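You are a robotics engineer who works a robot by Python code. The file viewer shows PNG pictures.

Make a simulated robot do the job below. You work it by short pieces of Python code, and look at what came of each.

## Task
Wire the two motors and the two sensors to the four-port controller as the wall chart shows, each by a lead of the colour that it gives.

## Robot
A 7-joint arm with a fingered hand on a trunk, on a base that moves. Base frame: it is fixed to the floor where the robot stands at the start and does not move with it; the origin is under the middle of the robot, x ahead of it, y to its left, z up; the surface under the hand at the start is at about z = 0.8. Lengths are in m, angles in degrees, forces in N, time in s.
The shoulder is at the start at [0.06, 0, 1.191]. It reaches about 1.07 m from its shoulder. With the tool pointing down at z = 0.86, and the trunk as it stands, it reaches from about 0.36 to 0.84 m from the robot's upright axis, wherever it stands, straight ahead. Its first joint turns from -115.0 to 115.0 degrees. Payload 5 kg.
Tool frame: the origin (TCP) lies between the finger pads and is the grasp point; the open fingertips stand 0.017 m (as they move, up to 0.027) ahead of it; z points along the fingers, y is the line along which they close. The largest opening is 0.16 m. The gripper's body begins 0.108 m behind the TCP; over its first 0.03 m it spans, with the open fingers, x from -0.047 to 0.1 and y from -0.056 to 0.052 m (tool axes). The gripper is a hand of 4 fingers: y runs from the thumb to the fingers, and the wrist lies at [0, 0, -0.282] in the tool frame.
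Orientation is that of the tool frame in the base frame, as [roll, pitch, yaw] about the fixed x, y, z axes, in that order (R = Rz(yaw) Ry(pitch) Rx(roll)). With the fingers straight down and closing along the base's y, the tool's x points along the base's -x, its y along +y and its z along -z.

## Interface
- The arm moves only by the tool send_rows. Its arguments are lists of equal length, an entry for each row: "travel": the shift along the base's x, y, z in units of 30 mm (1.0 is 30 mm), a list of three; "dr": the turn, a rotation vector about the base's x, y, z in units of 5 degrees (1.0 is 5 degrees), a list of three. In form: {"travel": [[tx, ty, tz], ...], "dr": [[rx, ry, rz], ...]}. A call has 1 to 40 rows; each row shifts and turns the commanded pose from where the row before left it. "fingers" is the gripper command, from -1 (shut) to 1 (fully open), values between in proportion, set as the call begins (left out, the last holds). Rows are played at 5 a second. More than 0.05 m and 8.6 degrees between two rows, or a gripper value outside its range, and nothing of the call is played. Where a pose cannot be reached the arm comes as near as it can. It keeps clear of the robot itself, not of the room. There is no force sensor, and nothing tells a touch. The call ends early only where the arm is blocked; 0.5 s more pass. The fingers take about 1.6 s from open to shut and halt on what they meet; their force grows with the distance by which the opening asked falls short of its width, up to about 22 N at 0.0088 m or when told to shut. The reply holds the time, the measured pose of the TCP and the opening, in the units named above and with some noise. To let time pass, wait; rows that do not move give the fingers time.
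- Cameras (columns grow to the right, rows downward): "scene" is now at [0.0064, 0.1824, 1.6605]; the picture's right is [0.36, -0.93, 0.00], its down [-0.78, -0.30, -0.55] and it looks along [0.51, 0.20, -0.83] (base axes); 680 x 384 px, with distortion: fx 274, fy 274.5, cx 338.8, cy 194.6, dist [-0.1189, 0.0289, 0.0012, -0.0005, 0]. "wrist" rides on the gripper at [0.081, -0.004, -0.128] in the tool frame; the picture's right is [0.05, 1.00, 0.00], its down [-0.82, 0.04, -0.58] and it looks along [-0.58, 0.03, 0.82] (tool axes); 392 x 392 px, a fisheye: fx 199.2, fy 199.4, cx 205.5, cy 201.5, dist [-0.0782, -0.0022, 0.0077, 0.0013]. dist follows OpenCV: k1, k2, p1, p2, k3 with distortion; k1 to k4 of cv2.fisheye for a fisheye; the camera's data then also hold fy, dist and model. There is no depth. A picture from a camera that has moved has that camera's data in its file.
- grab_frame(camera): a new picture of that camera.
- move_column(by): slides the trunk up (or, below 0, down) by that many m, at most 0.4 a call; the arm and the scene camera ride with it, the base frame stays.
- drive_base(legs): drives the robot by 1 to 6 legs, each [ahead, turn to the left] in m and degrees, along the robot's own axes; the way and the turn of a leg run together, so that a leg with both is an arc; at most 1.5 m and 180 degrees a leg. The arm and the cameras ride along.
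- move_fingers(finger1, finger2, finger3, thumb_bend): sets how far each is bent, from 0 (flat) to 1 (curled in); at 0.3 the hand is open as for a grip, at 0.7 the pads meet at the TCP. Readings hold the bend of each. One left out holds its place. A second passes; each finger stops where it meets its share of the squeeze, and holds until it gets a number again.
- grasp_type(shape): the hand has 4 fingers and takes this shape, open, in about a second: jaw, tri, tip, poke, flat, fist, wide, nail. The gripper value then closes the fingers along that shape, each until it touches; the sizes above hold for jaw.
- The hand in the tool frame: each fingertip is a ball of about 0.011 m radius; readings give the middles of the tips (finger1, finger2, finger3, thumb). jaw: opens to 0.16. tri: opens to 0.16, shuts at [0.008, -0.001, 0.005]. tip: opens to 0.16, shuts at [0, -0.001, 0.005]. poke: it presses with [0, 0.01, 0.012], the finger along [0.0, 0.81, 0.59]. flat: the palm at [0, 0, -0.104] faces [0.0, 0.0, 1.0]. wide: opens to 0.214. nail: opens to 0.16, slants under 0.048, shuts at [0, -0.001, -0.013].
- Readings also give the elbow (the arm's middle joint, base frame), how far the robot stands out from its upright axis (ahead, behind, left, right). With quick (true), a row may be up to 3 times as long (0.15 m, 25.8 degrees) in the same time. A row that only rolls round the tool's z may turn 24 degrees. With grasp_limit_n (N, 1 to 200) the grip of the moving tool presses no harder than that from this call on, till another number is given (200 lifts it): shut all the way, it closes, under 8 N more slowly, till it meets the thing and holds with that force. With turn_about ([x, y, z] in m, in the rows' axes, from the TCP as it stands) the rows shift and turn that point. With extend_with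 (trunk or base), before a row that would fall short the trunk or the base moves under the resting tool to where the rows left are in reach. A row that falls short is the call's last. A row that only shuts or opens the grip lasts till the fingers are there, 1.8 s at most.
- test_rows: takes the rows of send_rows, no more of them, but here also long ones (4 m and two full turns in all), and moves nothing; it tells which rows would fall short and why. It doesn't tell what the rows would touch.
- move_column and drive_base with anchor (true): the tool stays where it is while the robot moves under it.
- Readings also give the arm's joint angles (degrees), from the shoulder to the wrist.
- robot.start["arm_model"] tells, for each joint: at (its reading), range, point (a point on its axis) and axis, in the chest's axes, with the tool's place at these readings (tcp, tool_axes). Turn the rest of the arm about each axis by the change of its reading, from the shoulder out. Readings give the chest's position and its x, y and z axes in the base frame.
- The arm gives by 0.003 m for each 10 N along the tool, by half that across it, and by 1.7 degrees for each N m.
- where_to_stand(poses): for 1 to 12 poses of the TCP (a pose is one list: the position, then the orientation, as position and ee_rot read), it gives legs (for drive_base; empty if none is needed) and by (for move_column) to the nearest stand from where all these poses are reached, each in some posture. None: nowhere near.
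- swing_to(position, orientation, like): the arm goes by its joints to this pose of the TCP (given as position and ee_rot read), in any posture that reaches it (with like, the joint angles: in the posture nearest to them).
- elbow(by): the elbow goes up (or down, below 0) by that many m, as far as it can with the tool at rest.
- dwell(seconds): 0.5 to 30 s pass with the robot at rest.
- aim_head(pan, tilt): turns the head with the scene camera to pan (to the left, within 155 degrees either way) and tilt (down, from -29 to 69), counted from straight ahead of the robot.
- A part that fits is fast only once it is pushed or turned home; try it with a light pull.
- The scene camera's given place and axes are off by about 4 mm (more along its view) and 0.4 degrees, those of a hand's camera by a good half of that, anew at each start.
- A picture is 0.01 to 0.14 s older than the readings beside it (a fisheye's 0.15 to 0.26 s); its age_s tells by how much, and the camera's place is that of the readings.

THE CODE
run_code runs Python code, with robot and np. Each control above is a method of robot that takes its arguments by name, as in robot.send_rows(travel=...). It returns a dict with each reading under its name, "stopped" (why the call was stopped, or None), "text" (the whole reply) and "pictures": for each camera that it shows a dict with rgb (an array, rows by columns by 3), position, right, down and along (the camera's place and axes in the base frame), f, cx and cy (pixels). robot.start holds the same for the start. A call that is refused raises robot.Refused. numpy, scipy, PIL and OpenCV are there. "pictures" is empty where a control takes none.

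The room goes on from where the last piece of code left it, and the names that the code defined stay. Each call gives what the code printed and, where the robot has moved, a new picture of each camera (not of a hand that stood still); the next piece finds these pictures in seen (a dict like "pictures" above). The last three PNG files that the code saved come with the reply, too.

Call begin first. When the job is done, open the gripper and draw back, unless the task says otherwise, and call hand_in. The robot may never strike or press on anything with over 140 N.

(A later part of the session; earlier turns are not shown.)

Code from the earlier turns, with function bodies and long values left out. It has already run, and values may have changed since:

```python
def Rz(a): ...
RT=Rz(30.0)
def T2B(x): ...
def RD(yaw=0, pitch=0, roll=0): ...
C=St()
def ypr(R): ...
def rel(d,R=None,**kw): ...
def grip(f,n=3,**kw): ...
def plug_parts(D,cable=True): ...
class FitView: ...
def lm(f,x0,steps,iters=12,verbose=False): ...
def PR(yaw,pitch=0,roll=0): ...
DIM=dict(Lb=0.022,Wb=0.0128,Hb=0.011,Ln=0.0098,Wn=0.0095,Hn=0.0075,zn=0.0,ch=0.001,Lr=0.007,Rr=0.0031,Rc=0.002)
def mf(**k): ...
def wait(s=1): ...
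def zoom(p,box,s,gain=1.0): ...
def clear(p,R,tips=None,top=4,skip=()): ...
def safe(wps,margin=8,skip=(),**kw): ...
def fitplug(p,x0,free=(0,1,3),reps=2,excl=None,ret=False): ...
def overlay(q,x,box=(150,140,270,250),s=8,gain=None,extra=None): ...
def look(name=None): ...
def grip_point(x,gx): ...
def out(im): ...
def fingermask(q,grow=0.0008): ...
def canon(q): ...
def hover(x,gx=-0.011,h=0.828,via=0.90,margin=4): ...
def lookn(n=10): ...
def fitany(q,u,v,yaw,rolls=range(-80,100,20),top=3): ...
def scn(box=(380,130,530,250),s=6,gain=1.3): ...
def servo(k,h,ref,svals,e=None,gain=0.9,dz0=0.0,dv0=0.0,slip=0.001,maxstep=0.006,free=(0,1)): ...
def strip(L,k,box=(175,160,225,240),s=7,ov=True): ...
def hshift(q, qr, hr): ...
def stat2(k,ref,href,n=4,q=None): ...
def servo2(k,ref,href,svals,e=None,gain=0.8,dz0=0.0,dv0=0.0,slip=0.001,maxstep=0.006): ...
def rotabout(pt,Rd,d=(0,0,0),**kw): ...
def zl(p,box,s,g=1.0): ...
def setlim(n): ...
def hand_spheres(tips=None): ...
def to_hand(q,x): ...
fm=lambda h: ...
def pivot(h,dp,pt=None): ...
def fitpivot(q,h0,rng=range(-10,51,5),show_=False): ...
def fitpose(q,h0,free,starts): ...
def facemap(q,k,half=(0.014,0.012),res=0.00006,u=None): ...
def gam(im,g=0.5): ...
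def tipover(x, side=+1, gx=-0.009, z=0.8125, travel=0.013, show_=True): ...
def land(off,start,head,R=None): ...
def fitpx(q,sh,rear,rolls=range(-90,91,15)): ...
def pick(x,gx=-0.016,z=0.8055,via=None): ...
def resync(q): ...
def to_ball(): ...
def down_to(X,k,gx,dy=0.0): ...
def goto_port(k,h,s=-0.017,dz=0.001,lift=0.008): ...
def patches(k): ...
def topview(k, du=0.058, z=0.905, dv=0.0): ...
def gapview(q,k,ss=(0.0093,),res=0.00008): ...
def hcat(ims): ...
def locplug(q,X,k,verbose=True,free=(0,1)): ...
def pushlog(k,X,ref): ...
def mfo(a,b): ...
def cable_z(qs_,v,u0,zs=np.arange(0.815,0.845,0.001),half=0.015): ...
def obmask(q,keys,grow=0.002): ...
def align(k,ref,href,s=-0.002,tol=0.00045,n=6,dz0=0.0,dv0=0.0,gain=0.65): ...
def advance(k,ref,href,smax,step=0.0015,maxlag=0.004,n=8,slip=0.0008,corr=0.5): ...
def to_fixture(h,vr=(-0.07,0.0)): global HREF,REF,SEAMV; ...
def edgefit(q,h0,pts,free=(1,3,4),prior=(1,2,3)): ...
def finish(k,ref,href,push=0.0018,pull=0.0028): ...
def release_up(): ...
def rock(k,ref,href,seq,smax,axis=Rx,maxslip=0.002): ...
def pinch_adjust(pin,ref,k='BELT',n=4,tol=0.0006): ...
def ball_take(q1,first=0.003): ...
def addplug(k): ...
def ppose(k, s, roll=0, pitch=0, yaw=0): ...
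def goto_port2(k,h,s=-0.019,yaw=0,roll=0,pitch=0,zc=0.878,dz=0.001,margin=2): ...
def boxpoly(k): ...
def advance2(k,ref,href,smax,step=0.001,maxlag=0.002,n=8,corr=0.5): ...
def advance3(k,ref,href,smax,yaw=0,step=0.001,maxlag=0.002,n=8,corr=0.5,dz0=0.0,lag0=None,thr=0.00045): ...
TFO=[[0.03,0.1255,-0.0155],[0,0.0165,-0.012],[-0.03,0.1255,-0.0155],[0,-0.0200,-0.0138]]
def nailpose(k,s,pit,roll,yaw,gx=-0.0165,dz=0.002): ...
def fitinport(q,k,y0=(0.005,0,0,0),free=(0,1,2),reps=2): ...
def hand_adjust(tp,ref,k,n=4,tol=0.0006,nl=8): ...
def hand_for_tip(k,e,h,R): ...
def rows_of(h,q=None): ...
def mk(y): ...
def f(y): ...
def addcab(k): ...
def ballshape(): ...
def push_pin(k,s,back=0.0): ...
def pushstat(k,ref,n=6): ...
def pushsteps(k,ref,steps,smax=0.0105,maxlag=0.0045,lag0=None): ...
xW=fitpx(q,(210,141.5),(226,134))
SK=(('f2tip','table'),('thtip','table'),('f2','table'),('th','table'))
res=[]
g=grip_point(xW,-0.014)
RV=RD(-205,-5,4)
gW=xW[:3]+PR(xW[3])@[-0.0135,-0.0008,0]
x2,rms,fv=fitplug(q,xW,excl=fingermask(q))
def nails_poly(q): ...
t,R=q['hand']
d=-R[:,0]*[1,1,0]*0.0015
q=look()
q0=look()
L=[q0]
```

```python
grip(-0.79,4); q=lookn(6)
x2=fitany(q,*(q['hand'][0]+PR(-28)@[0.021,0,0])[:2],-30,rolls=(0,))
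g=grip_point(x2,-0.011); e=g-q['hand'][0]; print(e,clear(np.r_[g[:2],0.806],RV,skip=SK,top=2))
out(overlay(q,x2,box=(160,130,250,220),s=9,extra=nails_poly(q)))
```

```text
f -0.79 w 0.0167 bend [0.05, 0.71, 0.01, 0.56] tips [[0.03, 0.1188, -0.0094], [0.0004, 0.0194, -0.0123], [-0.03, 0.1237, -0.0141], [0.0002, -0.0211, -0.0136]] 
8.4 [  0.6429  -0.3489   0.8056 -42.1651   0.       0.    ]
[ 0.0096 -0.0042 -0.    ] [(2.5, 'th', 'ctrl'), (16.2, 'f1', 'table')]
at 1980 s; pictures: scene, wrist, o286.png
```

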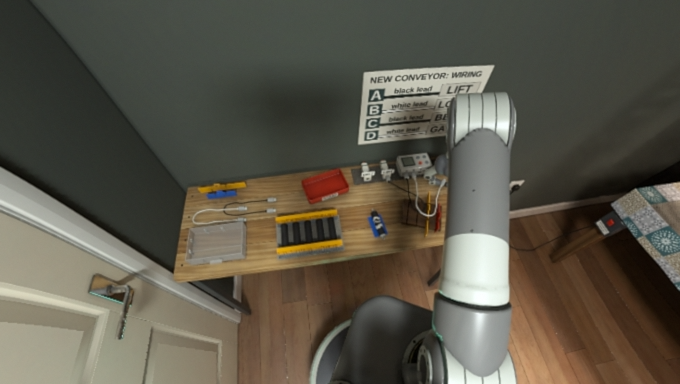

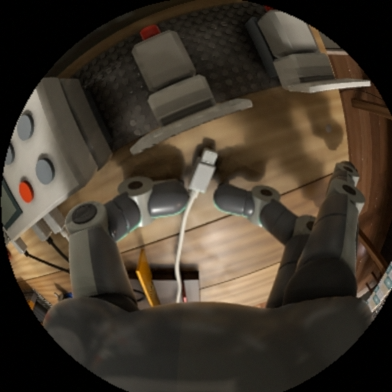

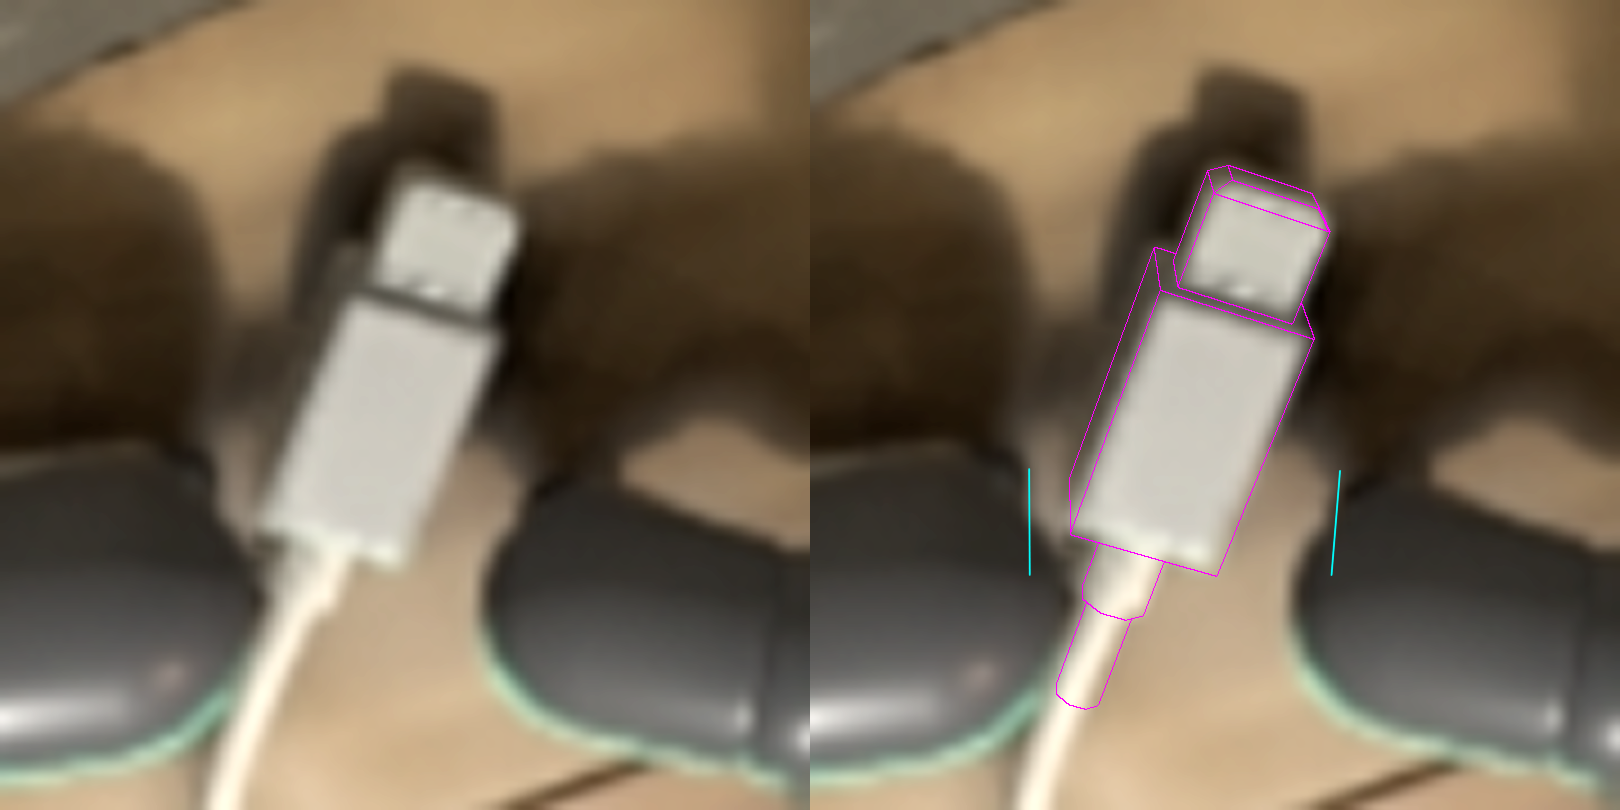

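```python
rel([0.0065,-0.003,0],step=0.002,verbose=False); q0=look(); print(q0['hand'][0],clear(*q0['hand'],skip=SK,top=2))
grip(-1,7,grasp_limit_n=6); q1=look()
rel([-0.008,-0.004,0.012],step=0.004,verbose=False); q2=look()
out(hcat([zoom(k,(160,140,250,230),6,1.2) for k in (q0,q1,q2)])); print(C.last['fingertips'])
```

```text
[ 0.6307 -0.339   0.8029] [(6.5, 'th', 'ctrl'), (13.6, 'f1', 'table')]
f -1 w 0.008 bend [0.2, 0.73, 0.2, 0.58] tips [[0.0301, 0.1039, -0.0003], [0.0006, 0.0132, -0.0117], [-0.0304, 0.1044, -0.0004], [0.0001, -0.0178, -0.0129]] 
[[0.0299, 0.0952, 0.0041], [-0.0006, 0.0132, -0.0115], [-0.0297, 0.0942, 0.0039], [-0.0008, -0.0157, -0.0144]]
at 1985 s; pictures: scene, wrist, o287.png
```

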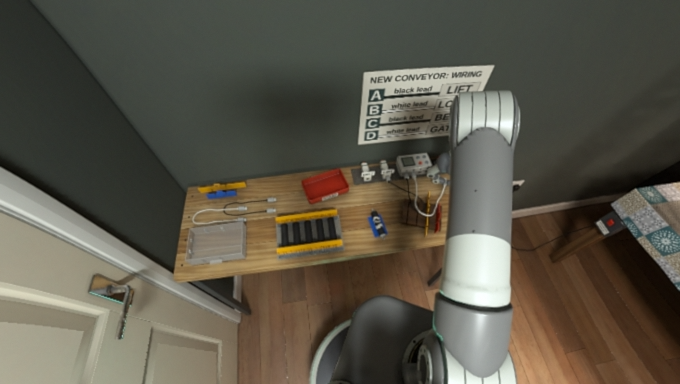

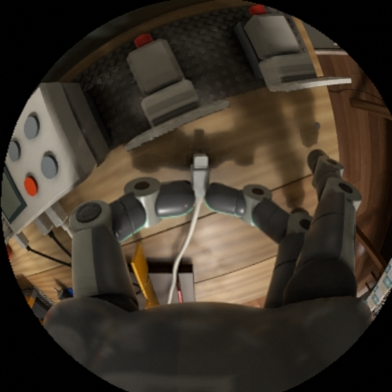

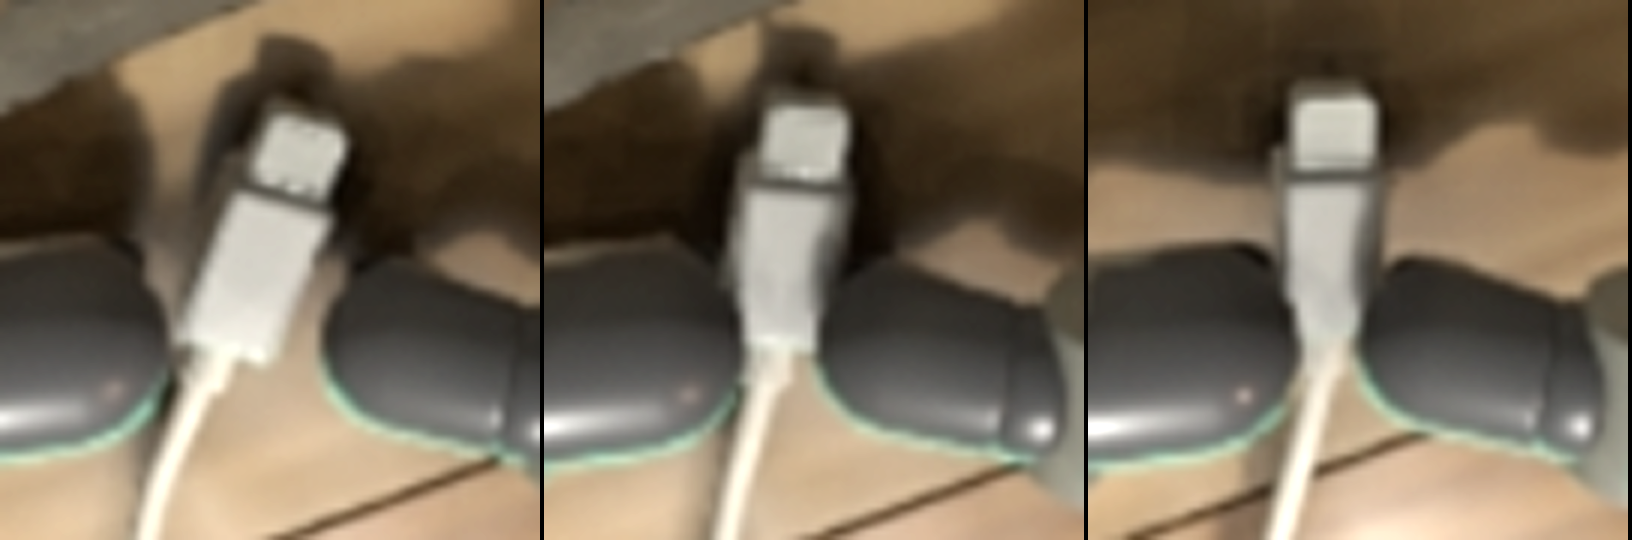

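```python
resync(q2)
safe([([0.61,-0.345,0.86],None,0.006),([0.585,-0.42,0.86],RD(-170,-5,4),0.008),([0.58,-0.425,0.815],None,0.005)],margin=3,dstep=4,skip=(('f2tip','table'),('thtip','table')))
q=look(); out(zoom(q,(0,0,392,392),3,1.2)); print(q['hand'][0])
```

```text
clear [(17.3, 'f3', 'table'), (17.8, 'th', 'table')]
t 1991.4 uvz [ 0.5773 -0.4258  0.8169] ypr [-169.9   -5.1    4.2] cmd [ 0.58  -0.425  0.815] w 0.0046 J [3.5, 56.4, -5.6, 83.9, -0.2, 39.0, 25.4] stop None
[ 0.5776 -0.4251  0.8167]
at 1992 s; pictures: scene, wrist, o288.png
```

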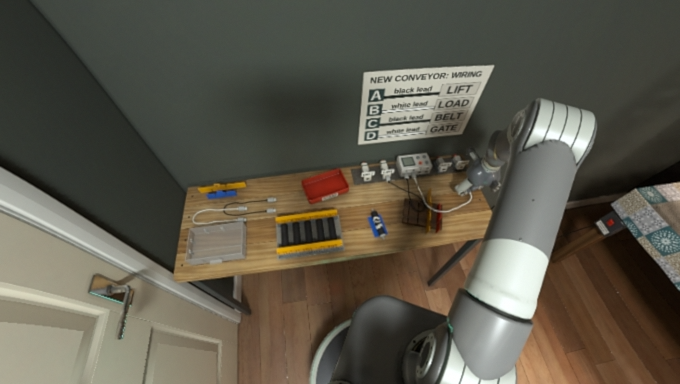

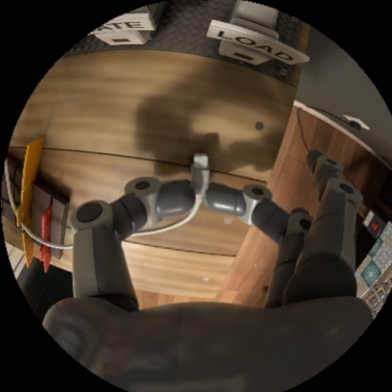

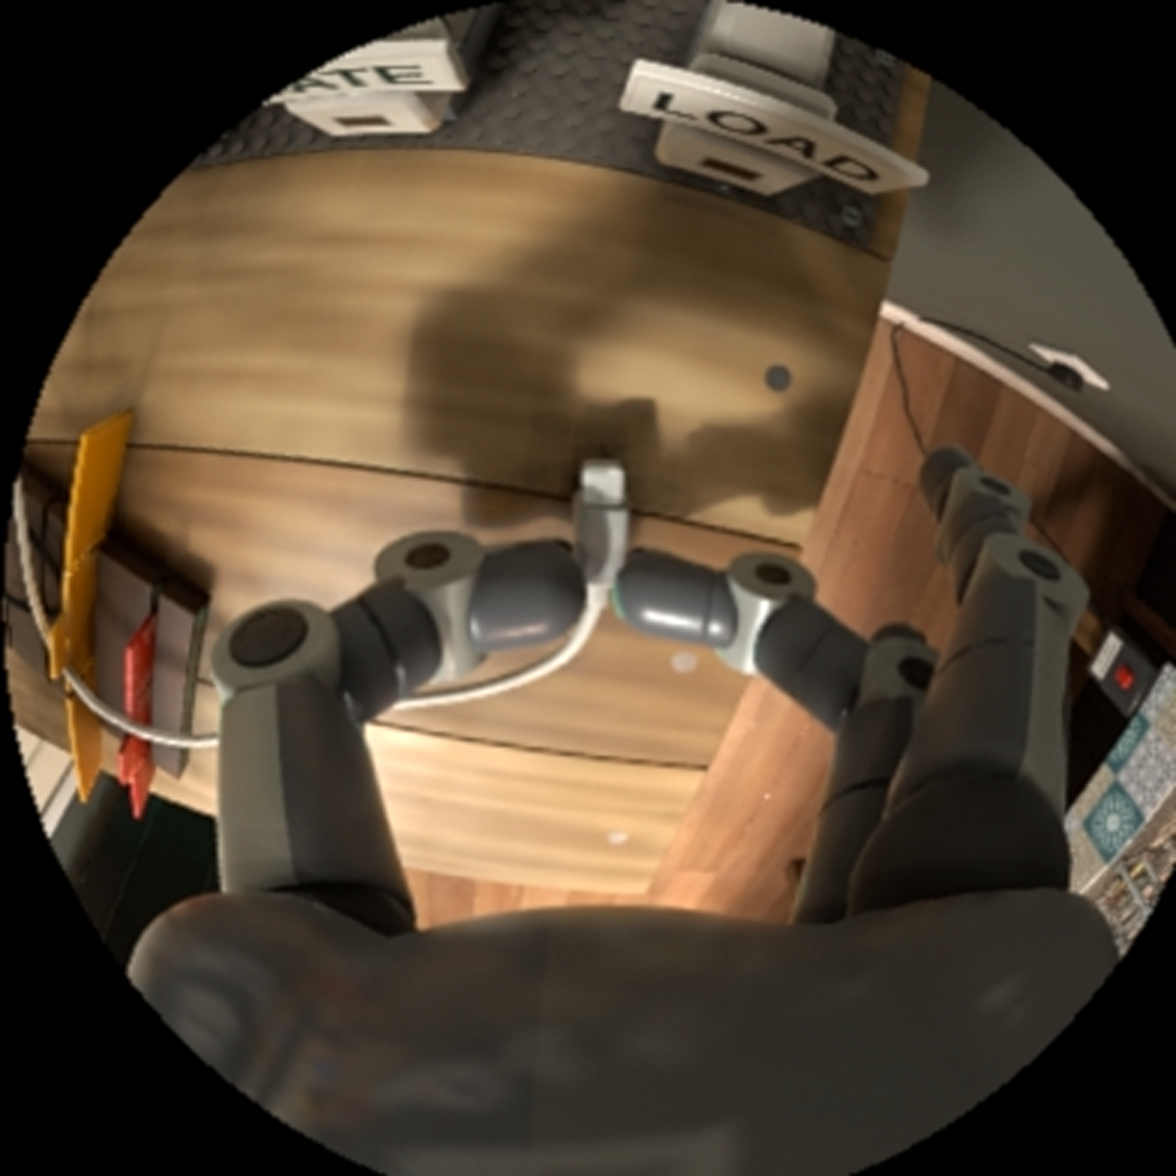

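```python
safe([([0.565,-0.415,0.815],RD(-150,-5,4),0.005)],margin=3,dstep=4,skip=(('f2tip','table'),('thtip','table')))
wait(1); q=look(); rel([0,0,0.8075-q['hand'][0][2]],step=0.003,verbose=False); q0=look(); print(q0['hand'][0])
grip(-0.85,4); q1=look(); grip(-0.7,4); q2=look()
rel([0,0,0.035],step=0.006,verbose=False); wait(1); q3=lookn(6)
out(hcat([zoom(k,(140,110,270,250),3.5,1.2) for k in (q0,q1,q2,q3)])); out(zoom(q3,(0,0,392,392),3,1.2))
```

```text
clear [(9.9, 'f1', 'table'), (17.8, 'th', 'table')]
t 1993.6 uvz [ 0.5646 -0.415   0.816 ] ypr [-150.    -5.3    4.3] cmd [ 0.565 -0.415  0.815] w 0.0046 J [9.2, 55.0, 1.1, 87.0, -5.1, 37.4, 7.9] stop None
w 0.0046 bend [0.28, 0.73, 0.27, 0.6] tips [[0.0305, 0.0942, 0.0043], [0.0003, 0.0128, -0.0125], [-0.0297, 0.0942, 0.0039], [-0.0008, -0.0157, -0.0144]]
[ 0.5645 -0.4147  0.8087]
f -0.85 w 0.0124 bend [0.16, 0.72, 0.16, 0.58] tips [[0.0294, 0.108, -0.003], [0.0002, 0.0171, -0.0116], [-0.0294, 0.1087, -0.0015], [0.0003, -0.019, -0.0144]] 
f -0.7 w 0.0249 bend [0.02, 0.69, 0.01, 0.54] tips [[0.0298, 0.1243, -0.0141], [0.0001, 0.0233, -0.012], [-0.0304, 0.1247, -0.0147], [-0.0004, -0.0251, -0.0139]] 
w 0.0249 bend [0.01, 0.69, 0.01, 0.54] tips [[0.0297, 0.1234, -0.0148], [0.0001, 0.0233, -0.012], [-0.0304, 0.1247, -0.0147], [-0.0004, -0.0251, -0.0139]]
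at 2003 s; pictures: scene, wrist, o289.png, o290.png
```

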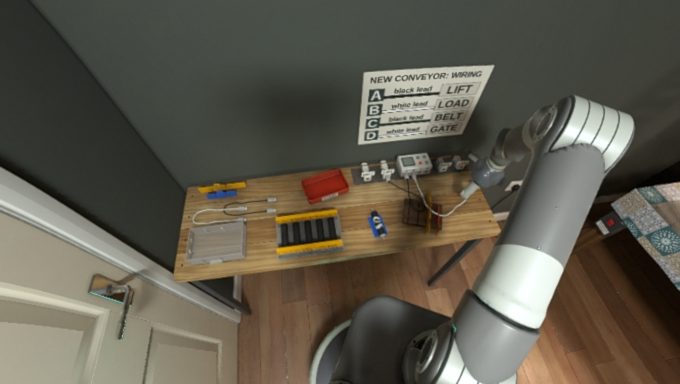

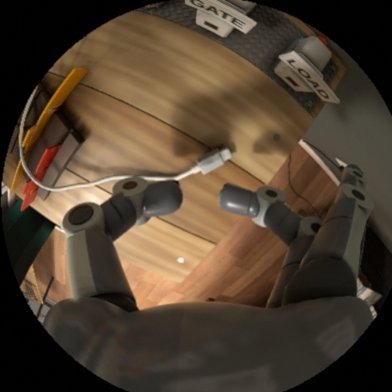

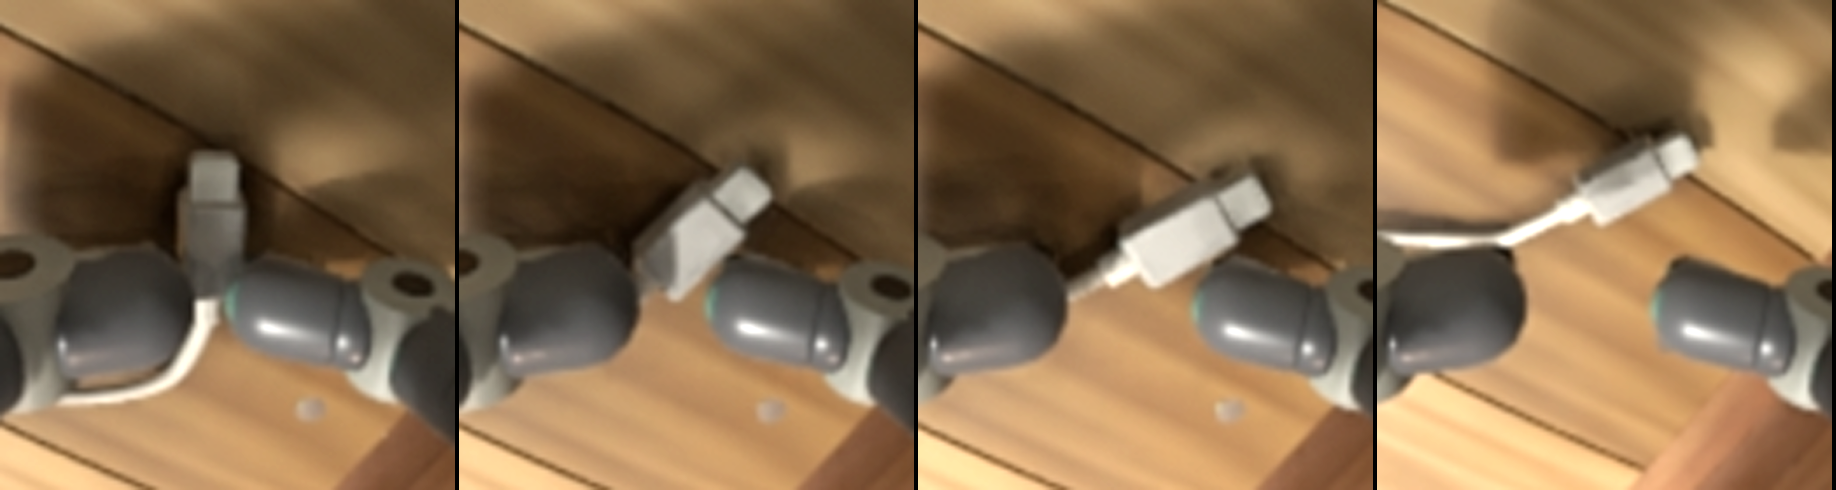

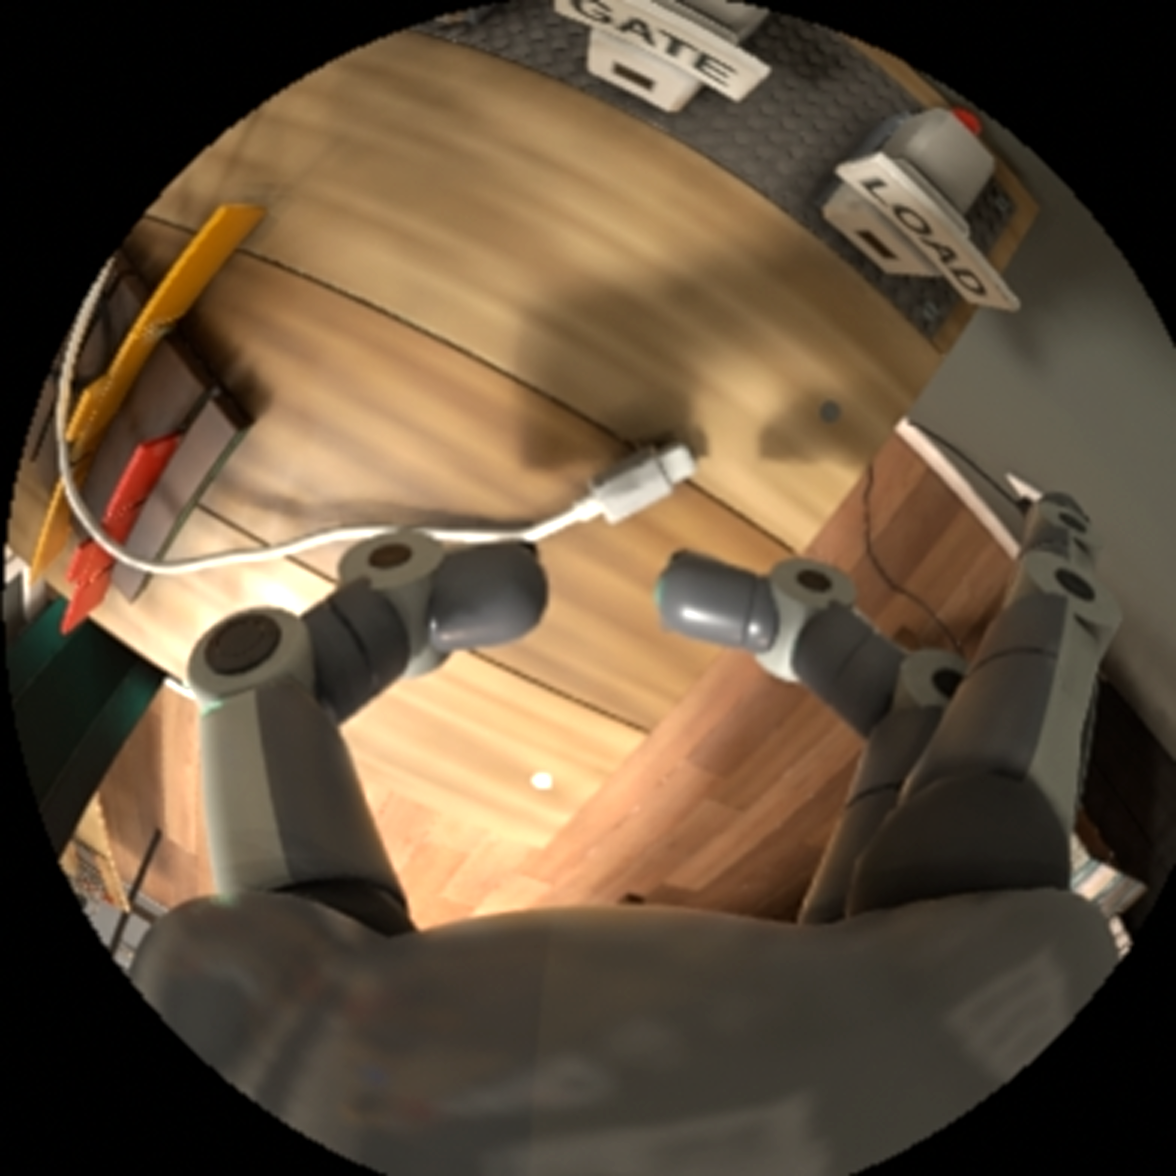

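```python
xW=fitpx(q3,(220,156.5),(200,168),rolls=(-20,0,20))
def pickpose(x,yaw,pit=30,roll=5,gx=-0.0165,dz=0.0038):
    R=RD(yaw,pit,roll); return np.r_[x[:2],0.8056]+Rz(x[3])@[gx,0,0]+Rz(yaw)@[0,0.0008,dz],R
for yaw in (xW[3],xW[3]+10,xW[3]+20):
    for pit,roll in ((30,5),(30,3),(33,5)):
        p,R=pickpose(xW,yaw,pit,roll); print(round(yaw),pit,roll,clear(p,R,tips=TFO,skip=SK,top=3))
TB=[[0.03,0.095,0.0045],[0,0.0128,-0.012],[-0.03,0.095,0.0045],[0,-0.0157,-0.0144]]
p,R=pickpose(xW,xW[3]); print('bent',clear(p,R,tips=TB,skip=SK,top=3))
```

```text
12.8 [  0.5882  -0.426    0.8056 -29.5223   0.       0.    ]
15.3 [  0.5886  -0.425    0.8074 -29.0677   0.      20.    ]
17.2 [  0.5881  -0.4258   0.8074 -30.1882   0.     -20.    ]
-30 30 5 [(8.8, 'f1', 'table'), (18.4, 'f3', 'GATElab'), (21.6, 'f3', 'GATE')]
-30 30 3 [(4.4, 'f1', 'table'), (18.6, 'f3', 'GATElab'), (21.7, 'f1', 'yellow')]
-30 33 5 [(7.0, 'f1', 'table'), (19.8, 'f3', 'GATElab'), (21.7, 'f1', 'yellow')]
-20 30 5 [(8.8, 'f1', 'table'), (15.0, 'f1', 'yellow'), (16.9, 'f1', 'red')]
-20 30 3 [(4.4, 'f1', 'table'), (14.8, 'f1', 'yellow'), (16.0, 'f1', 'red')]
-20 33 5 [(7.0, 'f1', 'table'), (14.9, 'f1', 'yellow'), (15.8, 'f1', 'red')]
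-10 30 5 [(5.4, 'f1', 'red'), (8.8, 'f1', 'table'), (11.2, 'f1', 'rack')]
-10 30 3 [(4.4, 'f1', 'table'), (5.1, 'f1', 'red'), (9.3, 'f1', 'rack')]
-10 33 5 [(5.1, 'f1', 'red'), (7.0, 'f1', 'table'), (10.0, 'f1', 'rack')]
bent [(-11.1, 'f1', 'table'), (18.7, 'f3', 'table'), (22.3, 'f3', 'GATE')]
at 2003 s; pictures: none, as the robot has not moved
```

```python
resync(q3); grip(-0.79,2)
safe([([0.57,-0.41,0.92],None,0.012),(None,RD(-90,0,0)),(None,RD(-30,0,0))],margin=6,dstep=8)
q,xW=hover(xW,gx=-0.005,h=0.85,via=None); out(overlay(q,xW,box=(160,120,250,210),s=8))
p,R=pickpose(xW,xW[3],31,6)
safe([(p+[-0.005,0.003,0.04],R,0.006),(p+[0,0,0.014],R,0.004)],margin=3,dstep=4,skip=SK)
q=lookn(8); x2,rms,fv=fitplug(q,xW,excl=fingermask(q)); print(x2,rms,(q['hand'][0]-p)*1e3,ypr(q['hand'][1]))
out(overlay(q,x2,box=(160,135,250,215),s=9,extra=nails_poly(q))); out(zoom(q,(0,0,392,392),3,1.2))
```

```text
f -0.79 w 0.0169 bend [0.02, 0.72, 0.03, 0.56] tips [[0.03, 0.1244, -0.0145], [0.0004, 0.0178, -0.0123], [-0.0292, 0.1239, -0.0144], [-0.0005, -0.0221, -0.0145]] 
clear [(49.6, 'thtip', 'table'), (50.4, 'f1', 'LOADlab')]
t 2009.9 uvz [ 0.5689 -0.4098  0.9216] ypr [-29.9   0.2   0.4] cmd [ 0.57 -0.41  0.92] w 0.017 J [21.2, 49.9, 22.8, 81.8, -38.1, 61.3, -99.2] stop None
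Traceback (most recent call last):
  File "code298", line 3, in <module>
    q,xW=hover(xW,gx=-0.005,h=0.85,via=None); out(overlay(q,xW,box=(160,120,250,210),s=8))
         ~~~~~^^^^^^^^^^^^^^^^^^^^^^^^^^^^^^
  File "code51", line 9, in hover
    safe(w,margin=margin)
    ~~~~^^^^^^^^^^^^^^^^^
  File "code20", line 52, in safe
    if c[0][0]<margin: raise Exception('too close %s'%c)
                       ^^^^^^^^^^^^^^^^^^^^^^^^^^^^^^^^^
Exception: too close [(-3.3, 'f3', 'GATElab'), (2.9, 'f3', 'GATE'), (23.9, 'f3', 'ctrl')]
at 2010 s; pictures: scene, wrist
```

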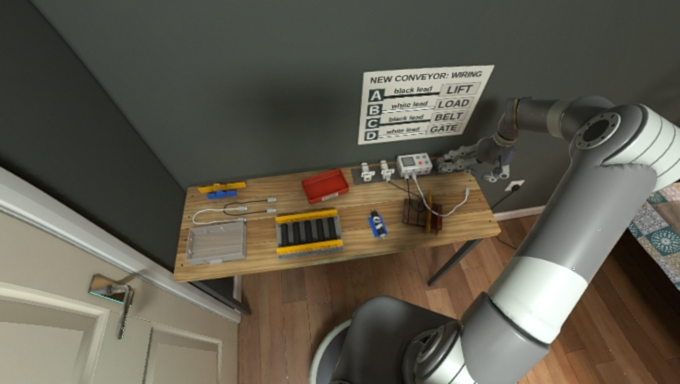

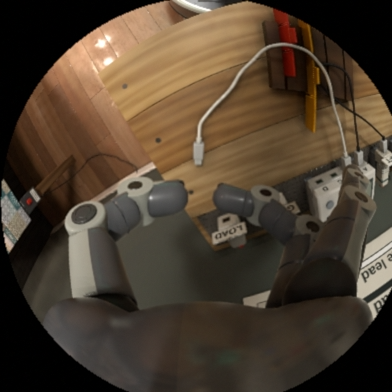

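```python
q=lookn(6); xW,rms,fv=fitplug(q,xW,excl=fingermask(q)); print(xW,rms)
p,R=pickpose(xW,xW[3],31,6)
safe([(p+[-0.015,0.008,0.09],R,0.008),(p+[-0.005,0.003,0.04],R,0.006),(p+[0,0,0.014],R,0.004)],margin=3,dstep=4,skip=SK)
q=lookn(8); x2,rms,fv=fitplug(q,xW,excl=fingermask(q)); print(x2,rms,(q['hand'][0]-p)*1e3,ypr(q['hand'][1]))
out(overlay(q,x2,box=(160,135,250,215),s=9,extra=nails_poly(q))); out(zoom(q,(0,0,392,392),3,1.2))
```

```text
[  0.5872  -0.4253   0.8056 -29.5863   0.       0.    ] 6.006678583818868
clear [(20.4, 'f3', 'GATElab'), (21.5, 'f1', 'yellow')]
t 2015.6 uvz [ 0.5702 -0.418   0.8229] ypr [-29.3  30.9   6. ] cmd [ 0.5733 -0.4165  0.8234] w 0.017 J [23.7, 50.9, 14.4, 107.5, -26.6, -7.5, -75.4] stop None
[  0.5879  -0.4257   0.8056 -28.6336   0.       0.    ] 5.338071155736513 [-2.5551 -1.3076 13.5491] [-29.3032  30.927    6.025 ]
at 2016 s; pictures: scene, wrist, o291.png, o292.png
```

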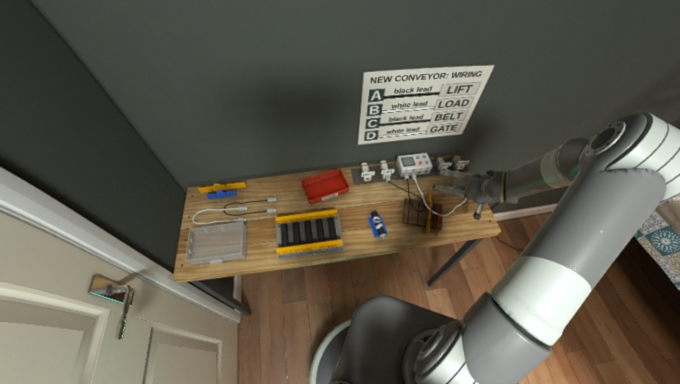

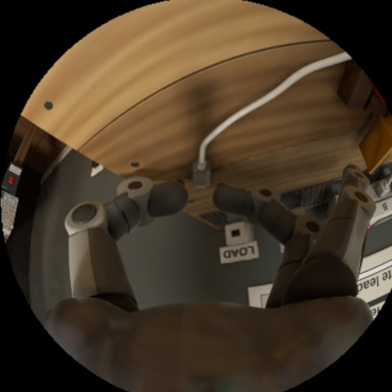

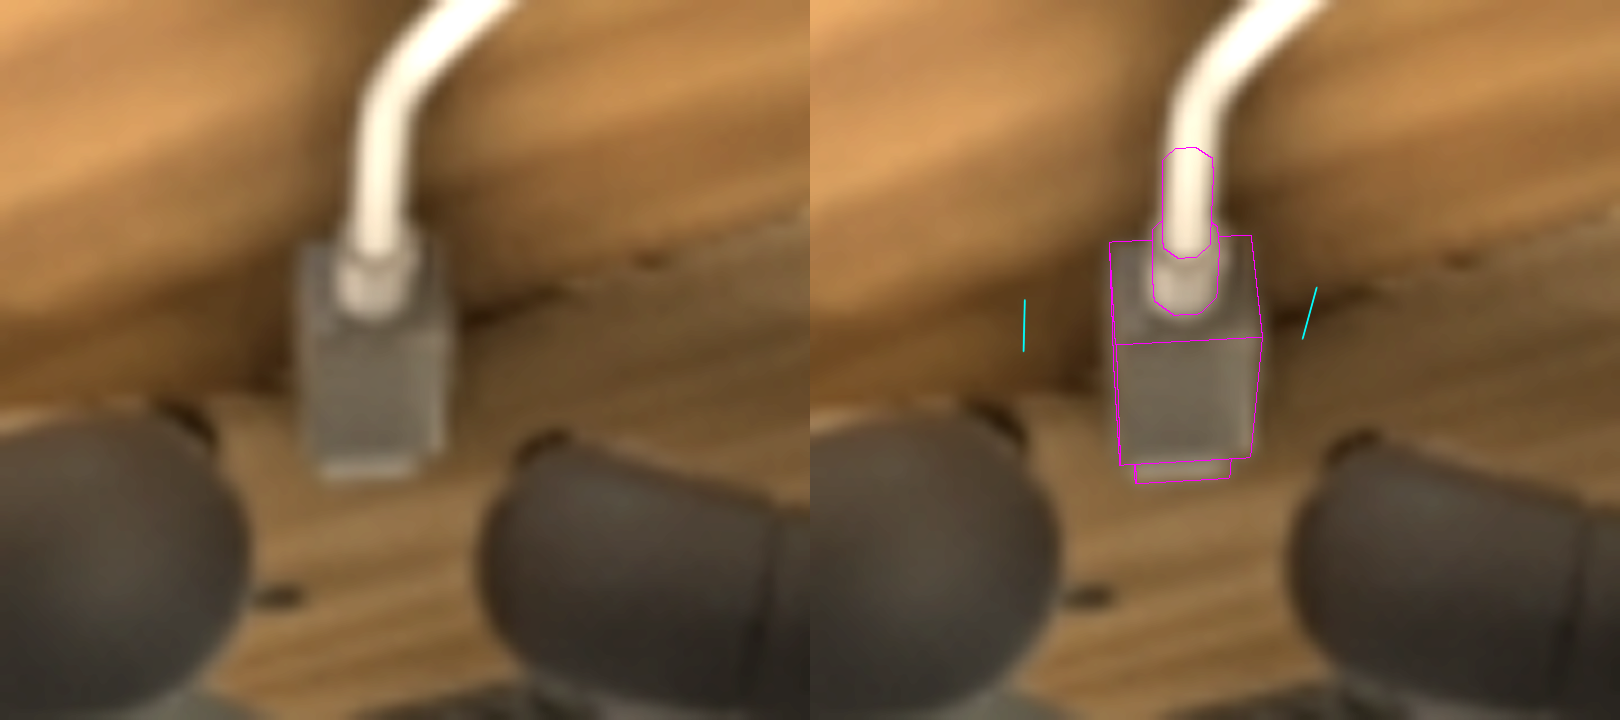

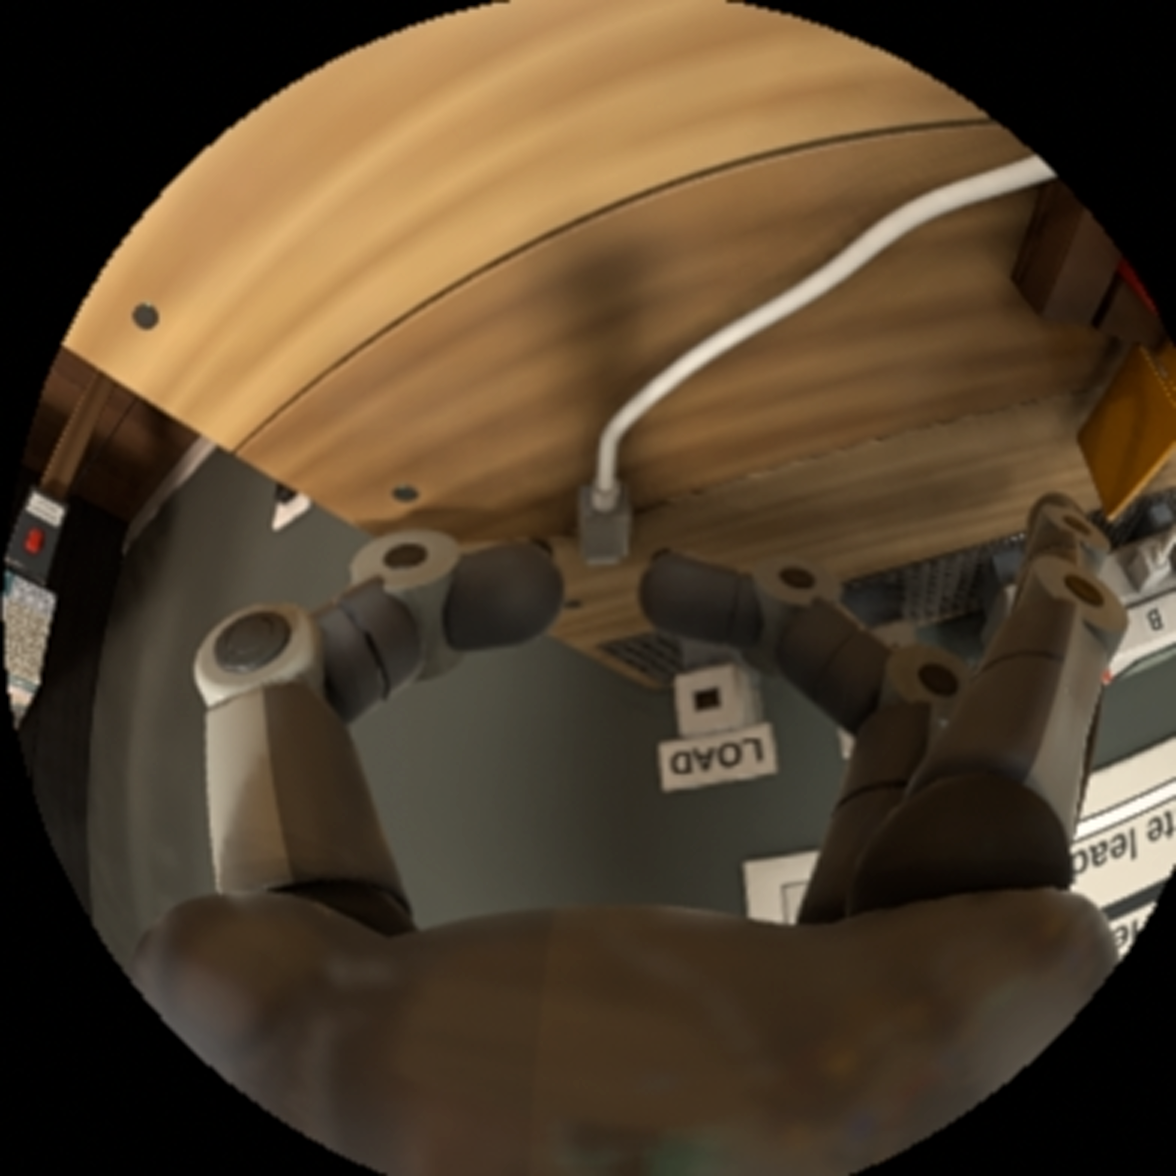

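```python
def servo_pick(x,yaw,pit,roll,q,gx=-0.0165,dz=0.0036,n=3):
    p,R=pickpose(x,yaw,pit,roll,gx,dz); rel(p+[0,0,0.005]-q['hand'][0],step=0.003,verbose=False)
    for i in range(n+1):
        q=lookn(6); x,rms,fv=fitplug(q,x,free=(0,1),excl=fingermask(q),reps=1); p,R=pickpose(x,yaw,pit,roll,gx,dz); e=p-q['hand'][0]
        print('x',np.round(x[:2],4),round(rms,1),'e',np.round(e*1e3,1))
        if i==n or (np.abs(e).max()<0.001 and abs(e[2])<0.0006): break
        e[np.abs(e)<0.0005]=0; rel(e*0.85,step=0.002,verbose=False)
    return q,x
q0,x3=servo_pick(x2,xW[3],31,6,q)
print(fm(to_hand(q0,x3)))
out(overlay(q0,x3,box=(160,145,250,225),s=9,extra=nails_poly(q0)))
```

```text
x [ 0.5892 -0.4263] 8.2 e [ 0.7 -1.  -5.1]
x [ 0.5899 -0.4263] 6.4 e [ 1.9 -0.6 -1.6]
x [ 0.5875 -0.4252] 7.5 e [-1.6  0.9  1.3]
x [ 0.5881 -0.4251] 7.4 e [-1.  -0.1  0.2]
[ 11.8  -1.5 -10.9   0.8 -30.9  -5.6]
at 2022 s; pictures: scene, wrist, o293.png
```

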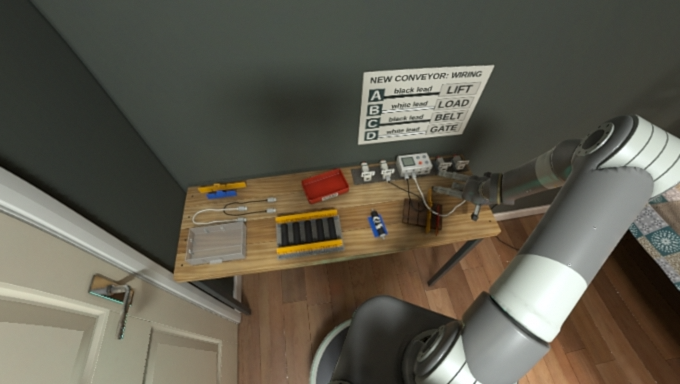

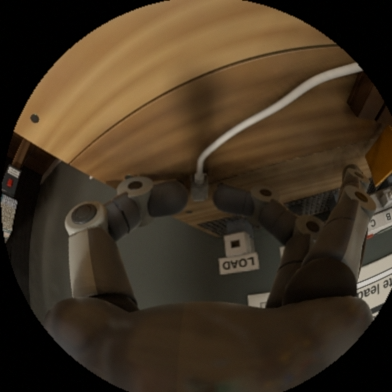

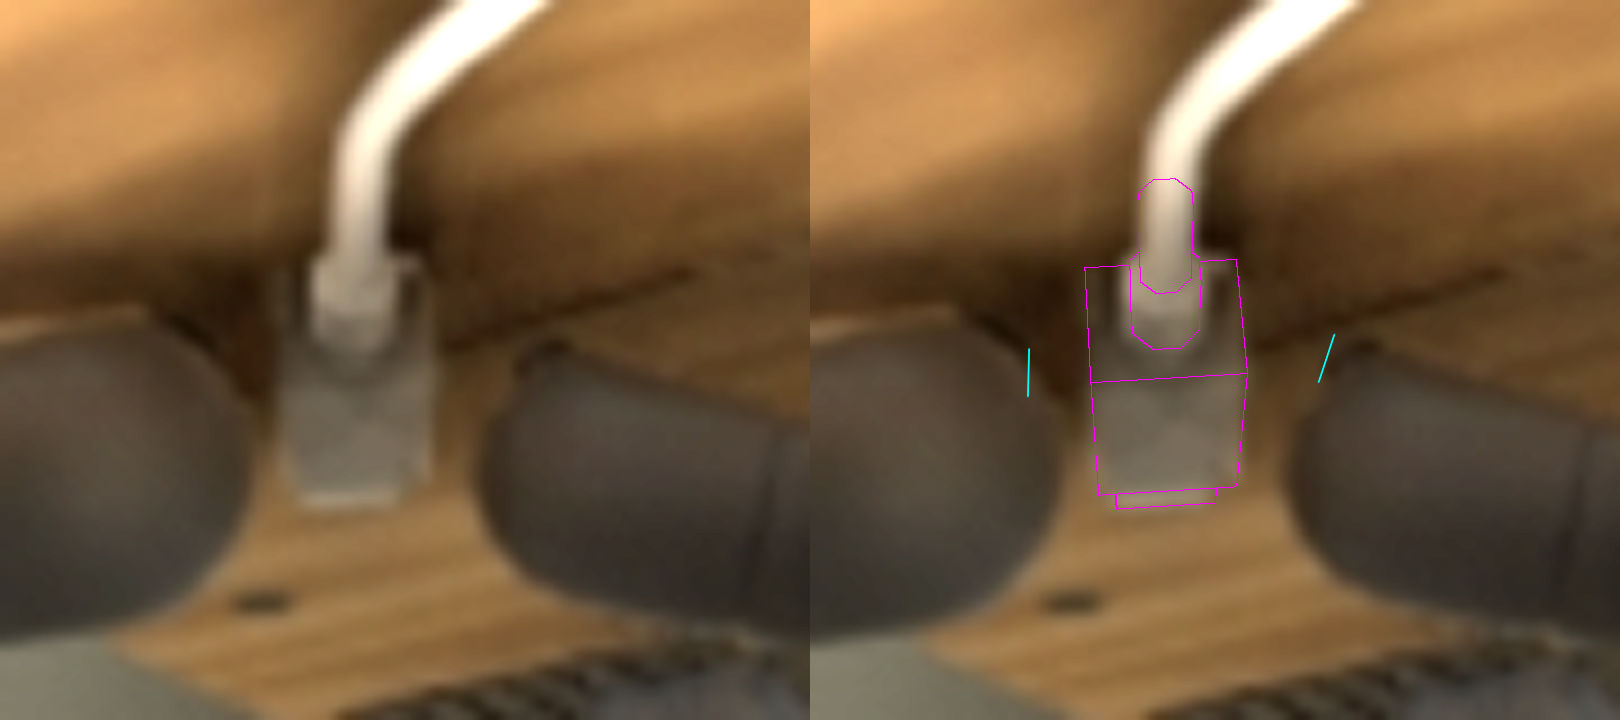

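```python
h0=to_hand(q0,x3); L=[q0]
grip(-1,6,grasp_limit_n=5); L.append(lookn(4)); print(L[-1]['hand'][0])
rel([0,0,0.03],step=0.005,verbose=False); L.append(lookn(8)); print(C.last['fingertips'])
out(hcat([zoom(k,(175,155,230,220),9,1.9) for k in L]))
```

```text
f -1 w 0.0049 bend [0.17, 0.74, 0.22, 0.59] tips [[0.0303, 0.1069, -0.002], [-0.0001, 0.0122, -0.0114], [-0.0293, 0.1011, 0.0016], [0.0005, -0.0167, -0.014]] 
[ 0.5753 -0.4158  0.8112]
[[0.03, 0.1022, 0.0024], [-0.0001, 0.0122, -0.0114], [-0.0293, 0.1011, 0.0016], [0.0005, -0.0167, -0.014]]
at 2026 s; pictures: scene, wrist, o294.png
```

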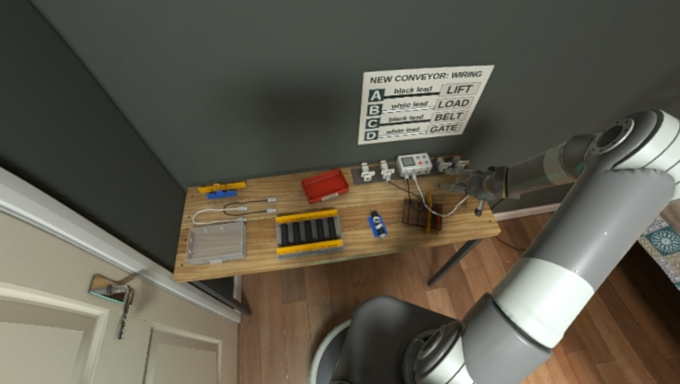

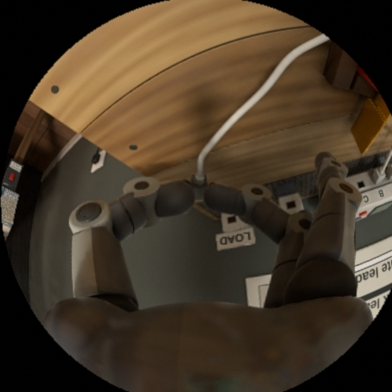

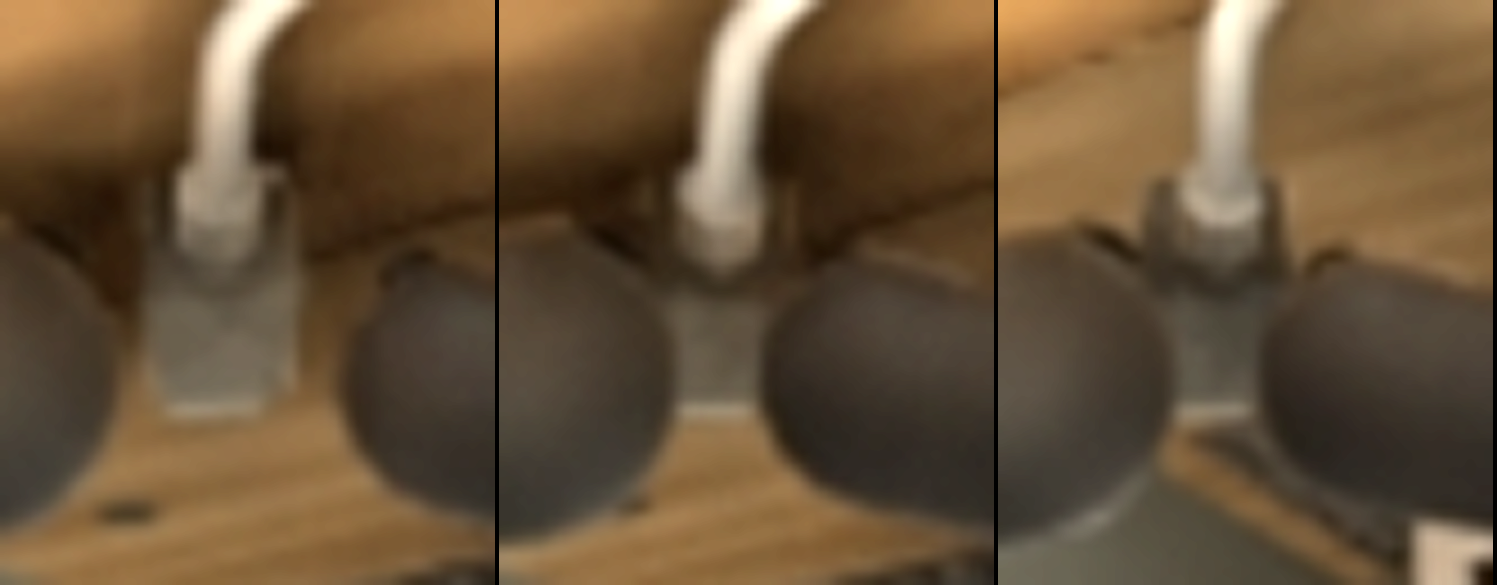

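```python
def firm():
    L=[]
    grip(-1,4,grasp_limit_n=12); grip(-1,5,grasp_limit_n=200); L.append(lookn(4))
    mf(finger1=0.0,finger3=0.0); wait(1.5); L.append(lookn(20)); return L
L=[L[-1]]+firm(); qh=L[-1]
def fit_inhand(q,h0,free=(0,1,3,4,5)):
    # depth along the plug's axis is kept: fit height, side, and angles
    parts=plug_parts(DIM); c=canon(q); up=PR(*h0[3:6])[:,2]; y0=np.zeros(6); st=np.array([3e-4,3e-4,3e-4,1.5,1.5,2]); free=list(free); m=fingermask(q)
    def mk(y):
        h=h0.copy(); h[:3]+=y[0]*up+y[2]*PR(*h0[3:6])[:,0]; h[1]+=y[1]; h[3:]+=y[3:]; return h
    def ps(y): h=mk(y); return T2B(h[:3]),RT@PR(*h[3:6])
    for rep in range(2):
        fv=FitView(c,parts,*ps(y0),band=4 if rep==0 else 3,sig=1.0 if rep==0 else 0.5,bgsp=9,excl=m)
        def f(z):
            y=y0.copy(); y[free]=z; return fv.res(parts,*ps(y))
        z,rms,sd=lm(f,y0[free],st[free],8); y0[free]=z
    print('in hand',fm(mk(y0)),round(rms,1)); return mk(y0)
h0b=h0.copy(); h0b[3]=0; h0b[5]=-2
h1=fit_inhand(qh,h0b,free=(0,1,4)); h1b=fit_inhand(qh,h1,free=(0,1,3,4,5))
out(hcat([zoom(k,(175,155,230,220),9,1.9) for k in L])); out(overlay(canon(qh),h1,box=(175,155,230,220),s=12))
```

```text
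f -1 w 0.0038 bend [0.26, 0.74, 0.26, 0.59] tips [[0.0301, 0.0959, 0.0038], [0.0001, 0.012, -0.0111], [-0.0302, 0.0961, 0.0036], [0.0003, -0.0164, -0.0121]] 
f -1 w 0.0023 bend [0.27, 0.74, 0.27, 0.59] tips [[0.0297, 0.0947, 0.0036], [-0.0004, 0.0123, -0.0116], [-0.0299, 0.0943, 0.0039], [0.0003, -0.0164, -0.0121]] 
{'finger1': 0.0, 'finger3': 0.0} w 0.1248 bend [0.06, 0.74, 0.05, 0.59] tips [[0.0298, 0.1197, -0.012], [-0.0004, 0.0123, -0.0116], [-0.03, 0.1219, -0.0132], [0.0003, -0.0164, -0.0121]] 
w 0.1255 bend [0.06, 0.74, 0.02, 0.59] tips [[0.0298, 0.1197, -0.012], [-0.0004, 0.0123, -0.0116], [-0.0297, 0.1245, -0.0147], [0.0003, -0.0164, -0.0121]]
in hand [ 11.9  -2.2 -10.7   0.  -25.8  -2. ] 8.7
in hand [ 11.9  -2.2 -10.7   0.  -24.9  -4. ] 8.6
at 2032 s; pictures: scene, wrist, o295.png, o296.png
```

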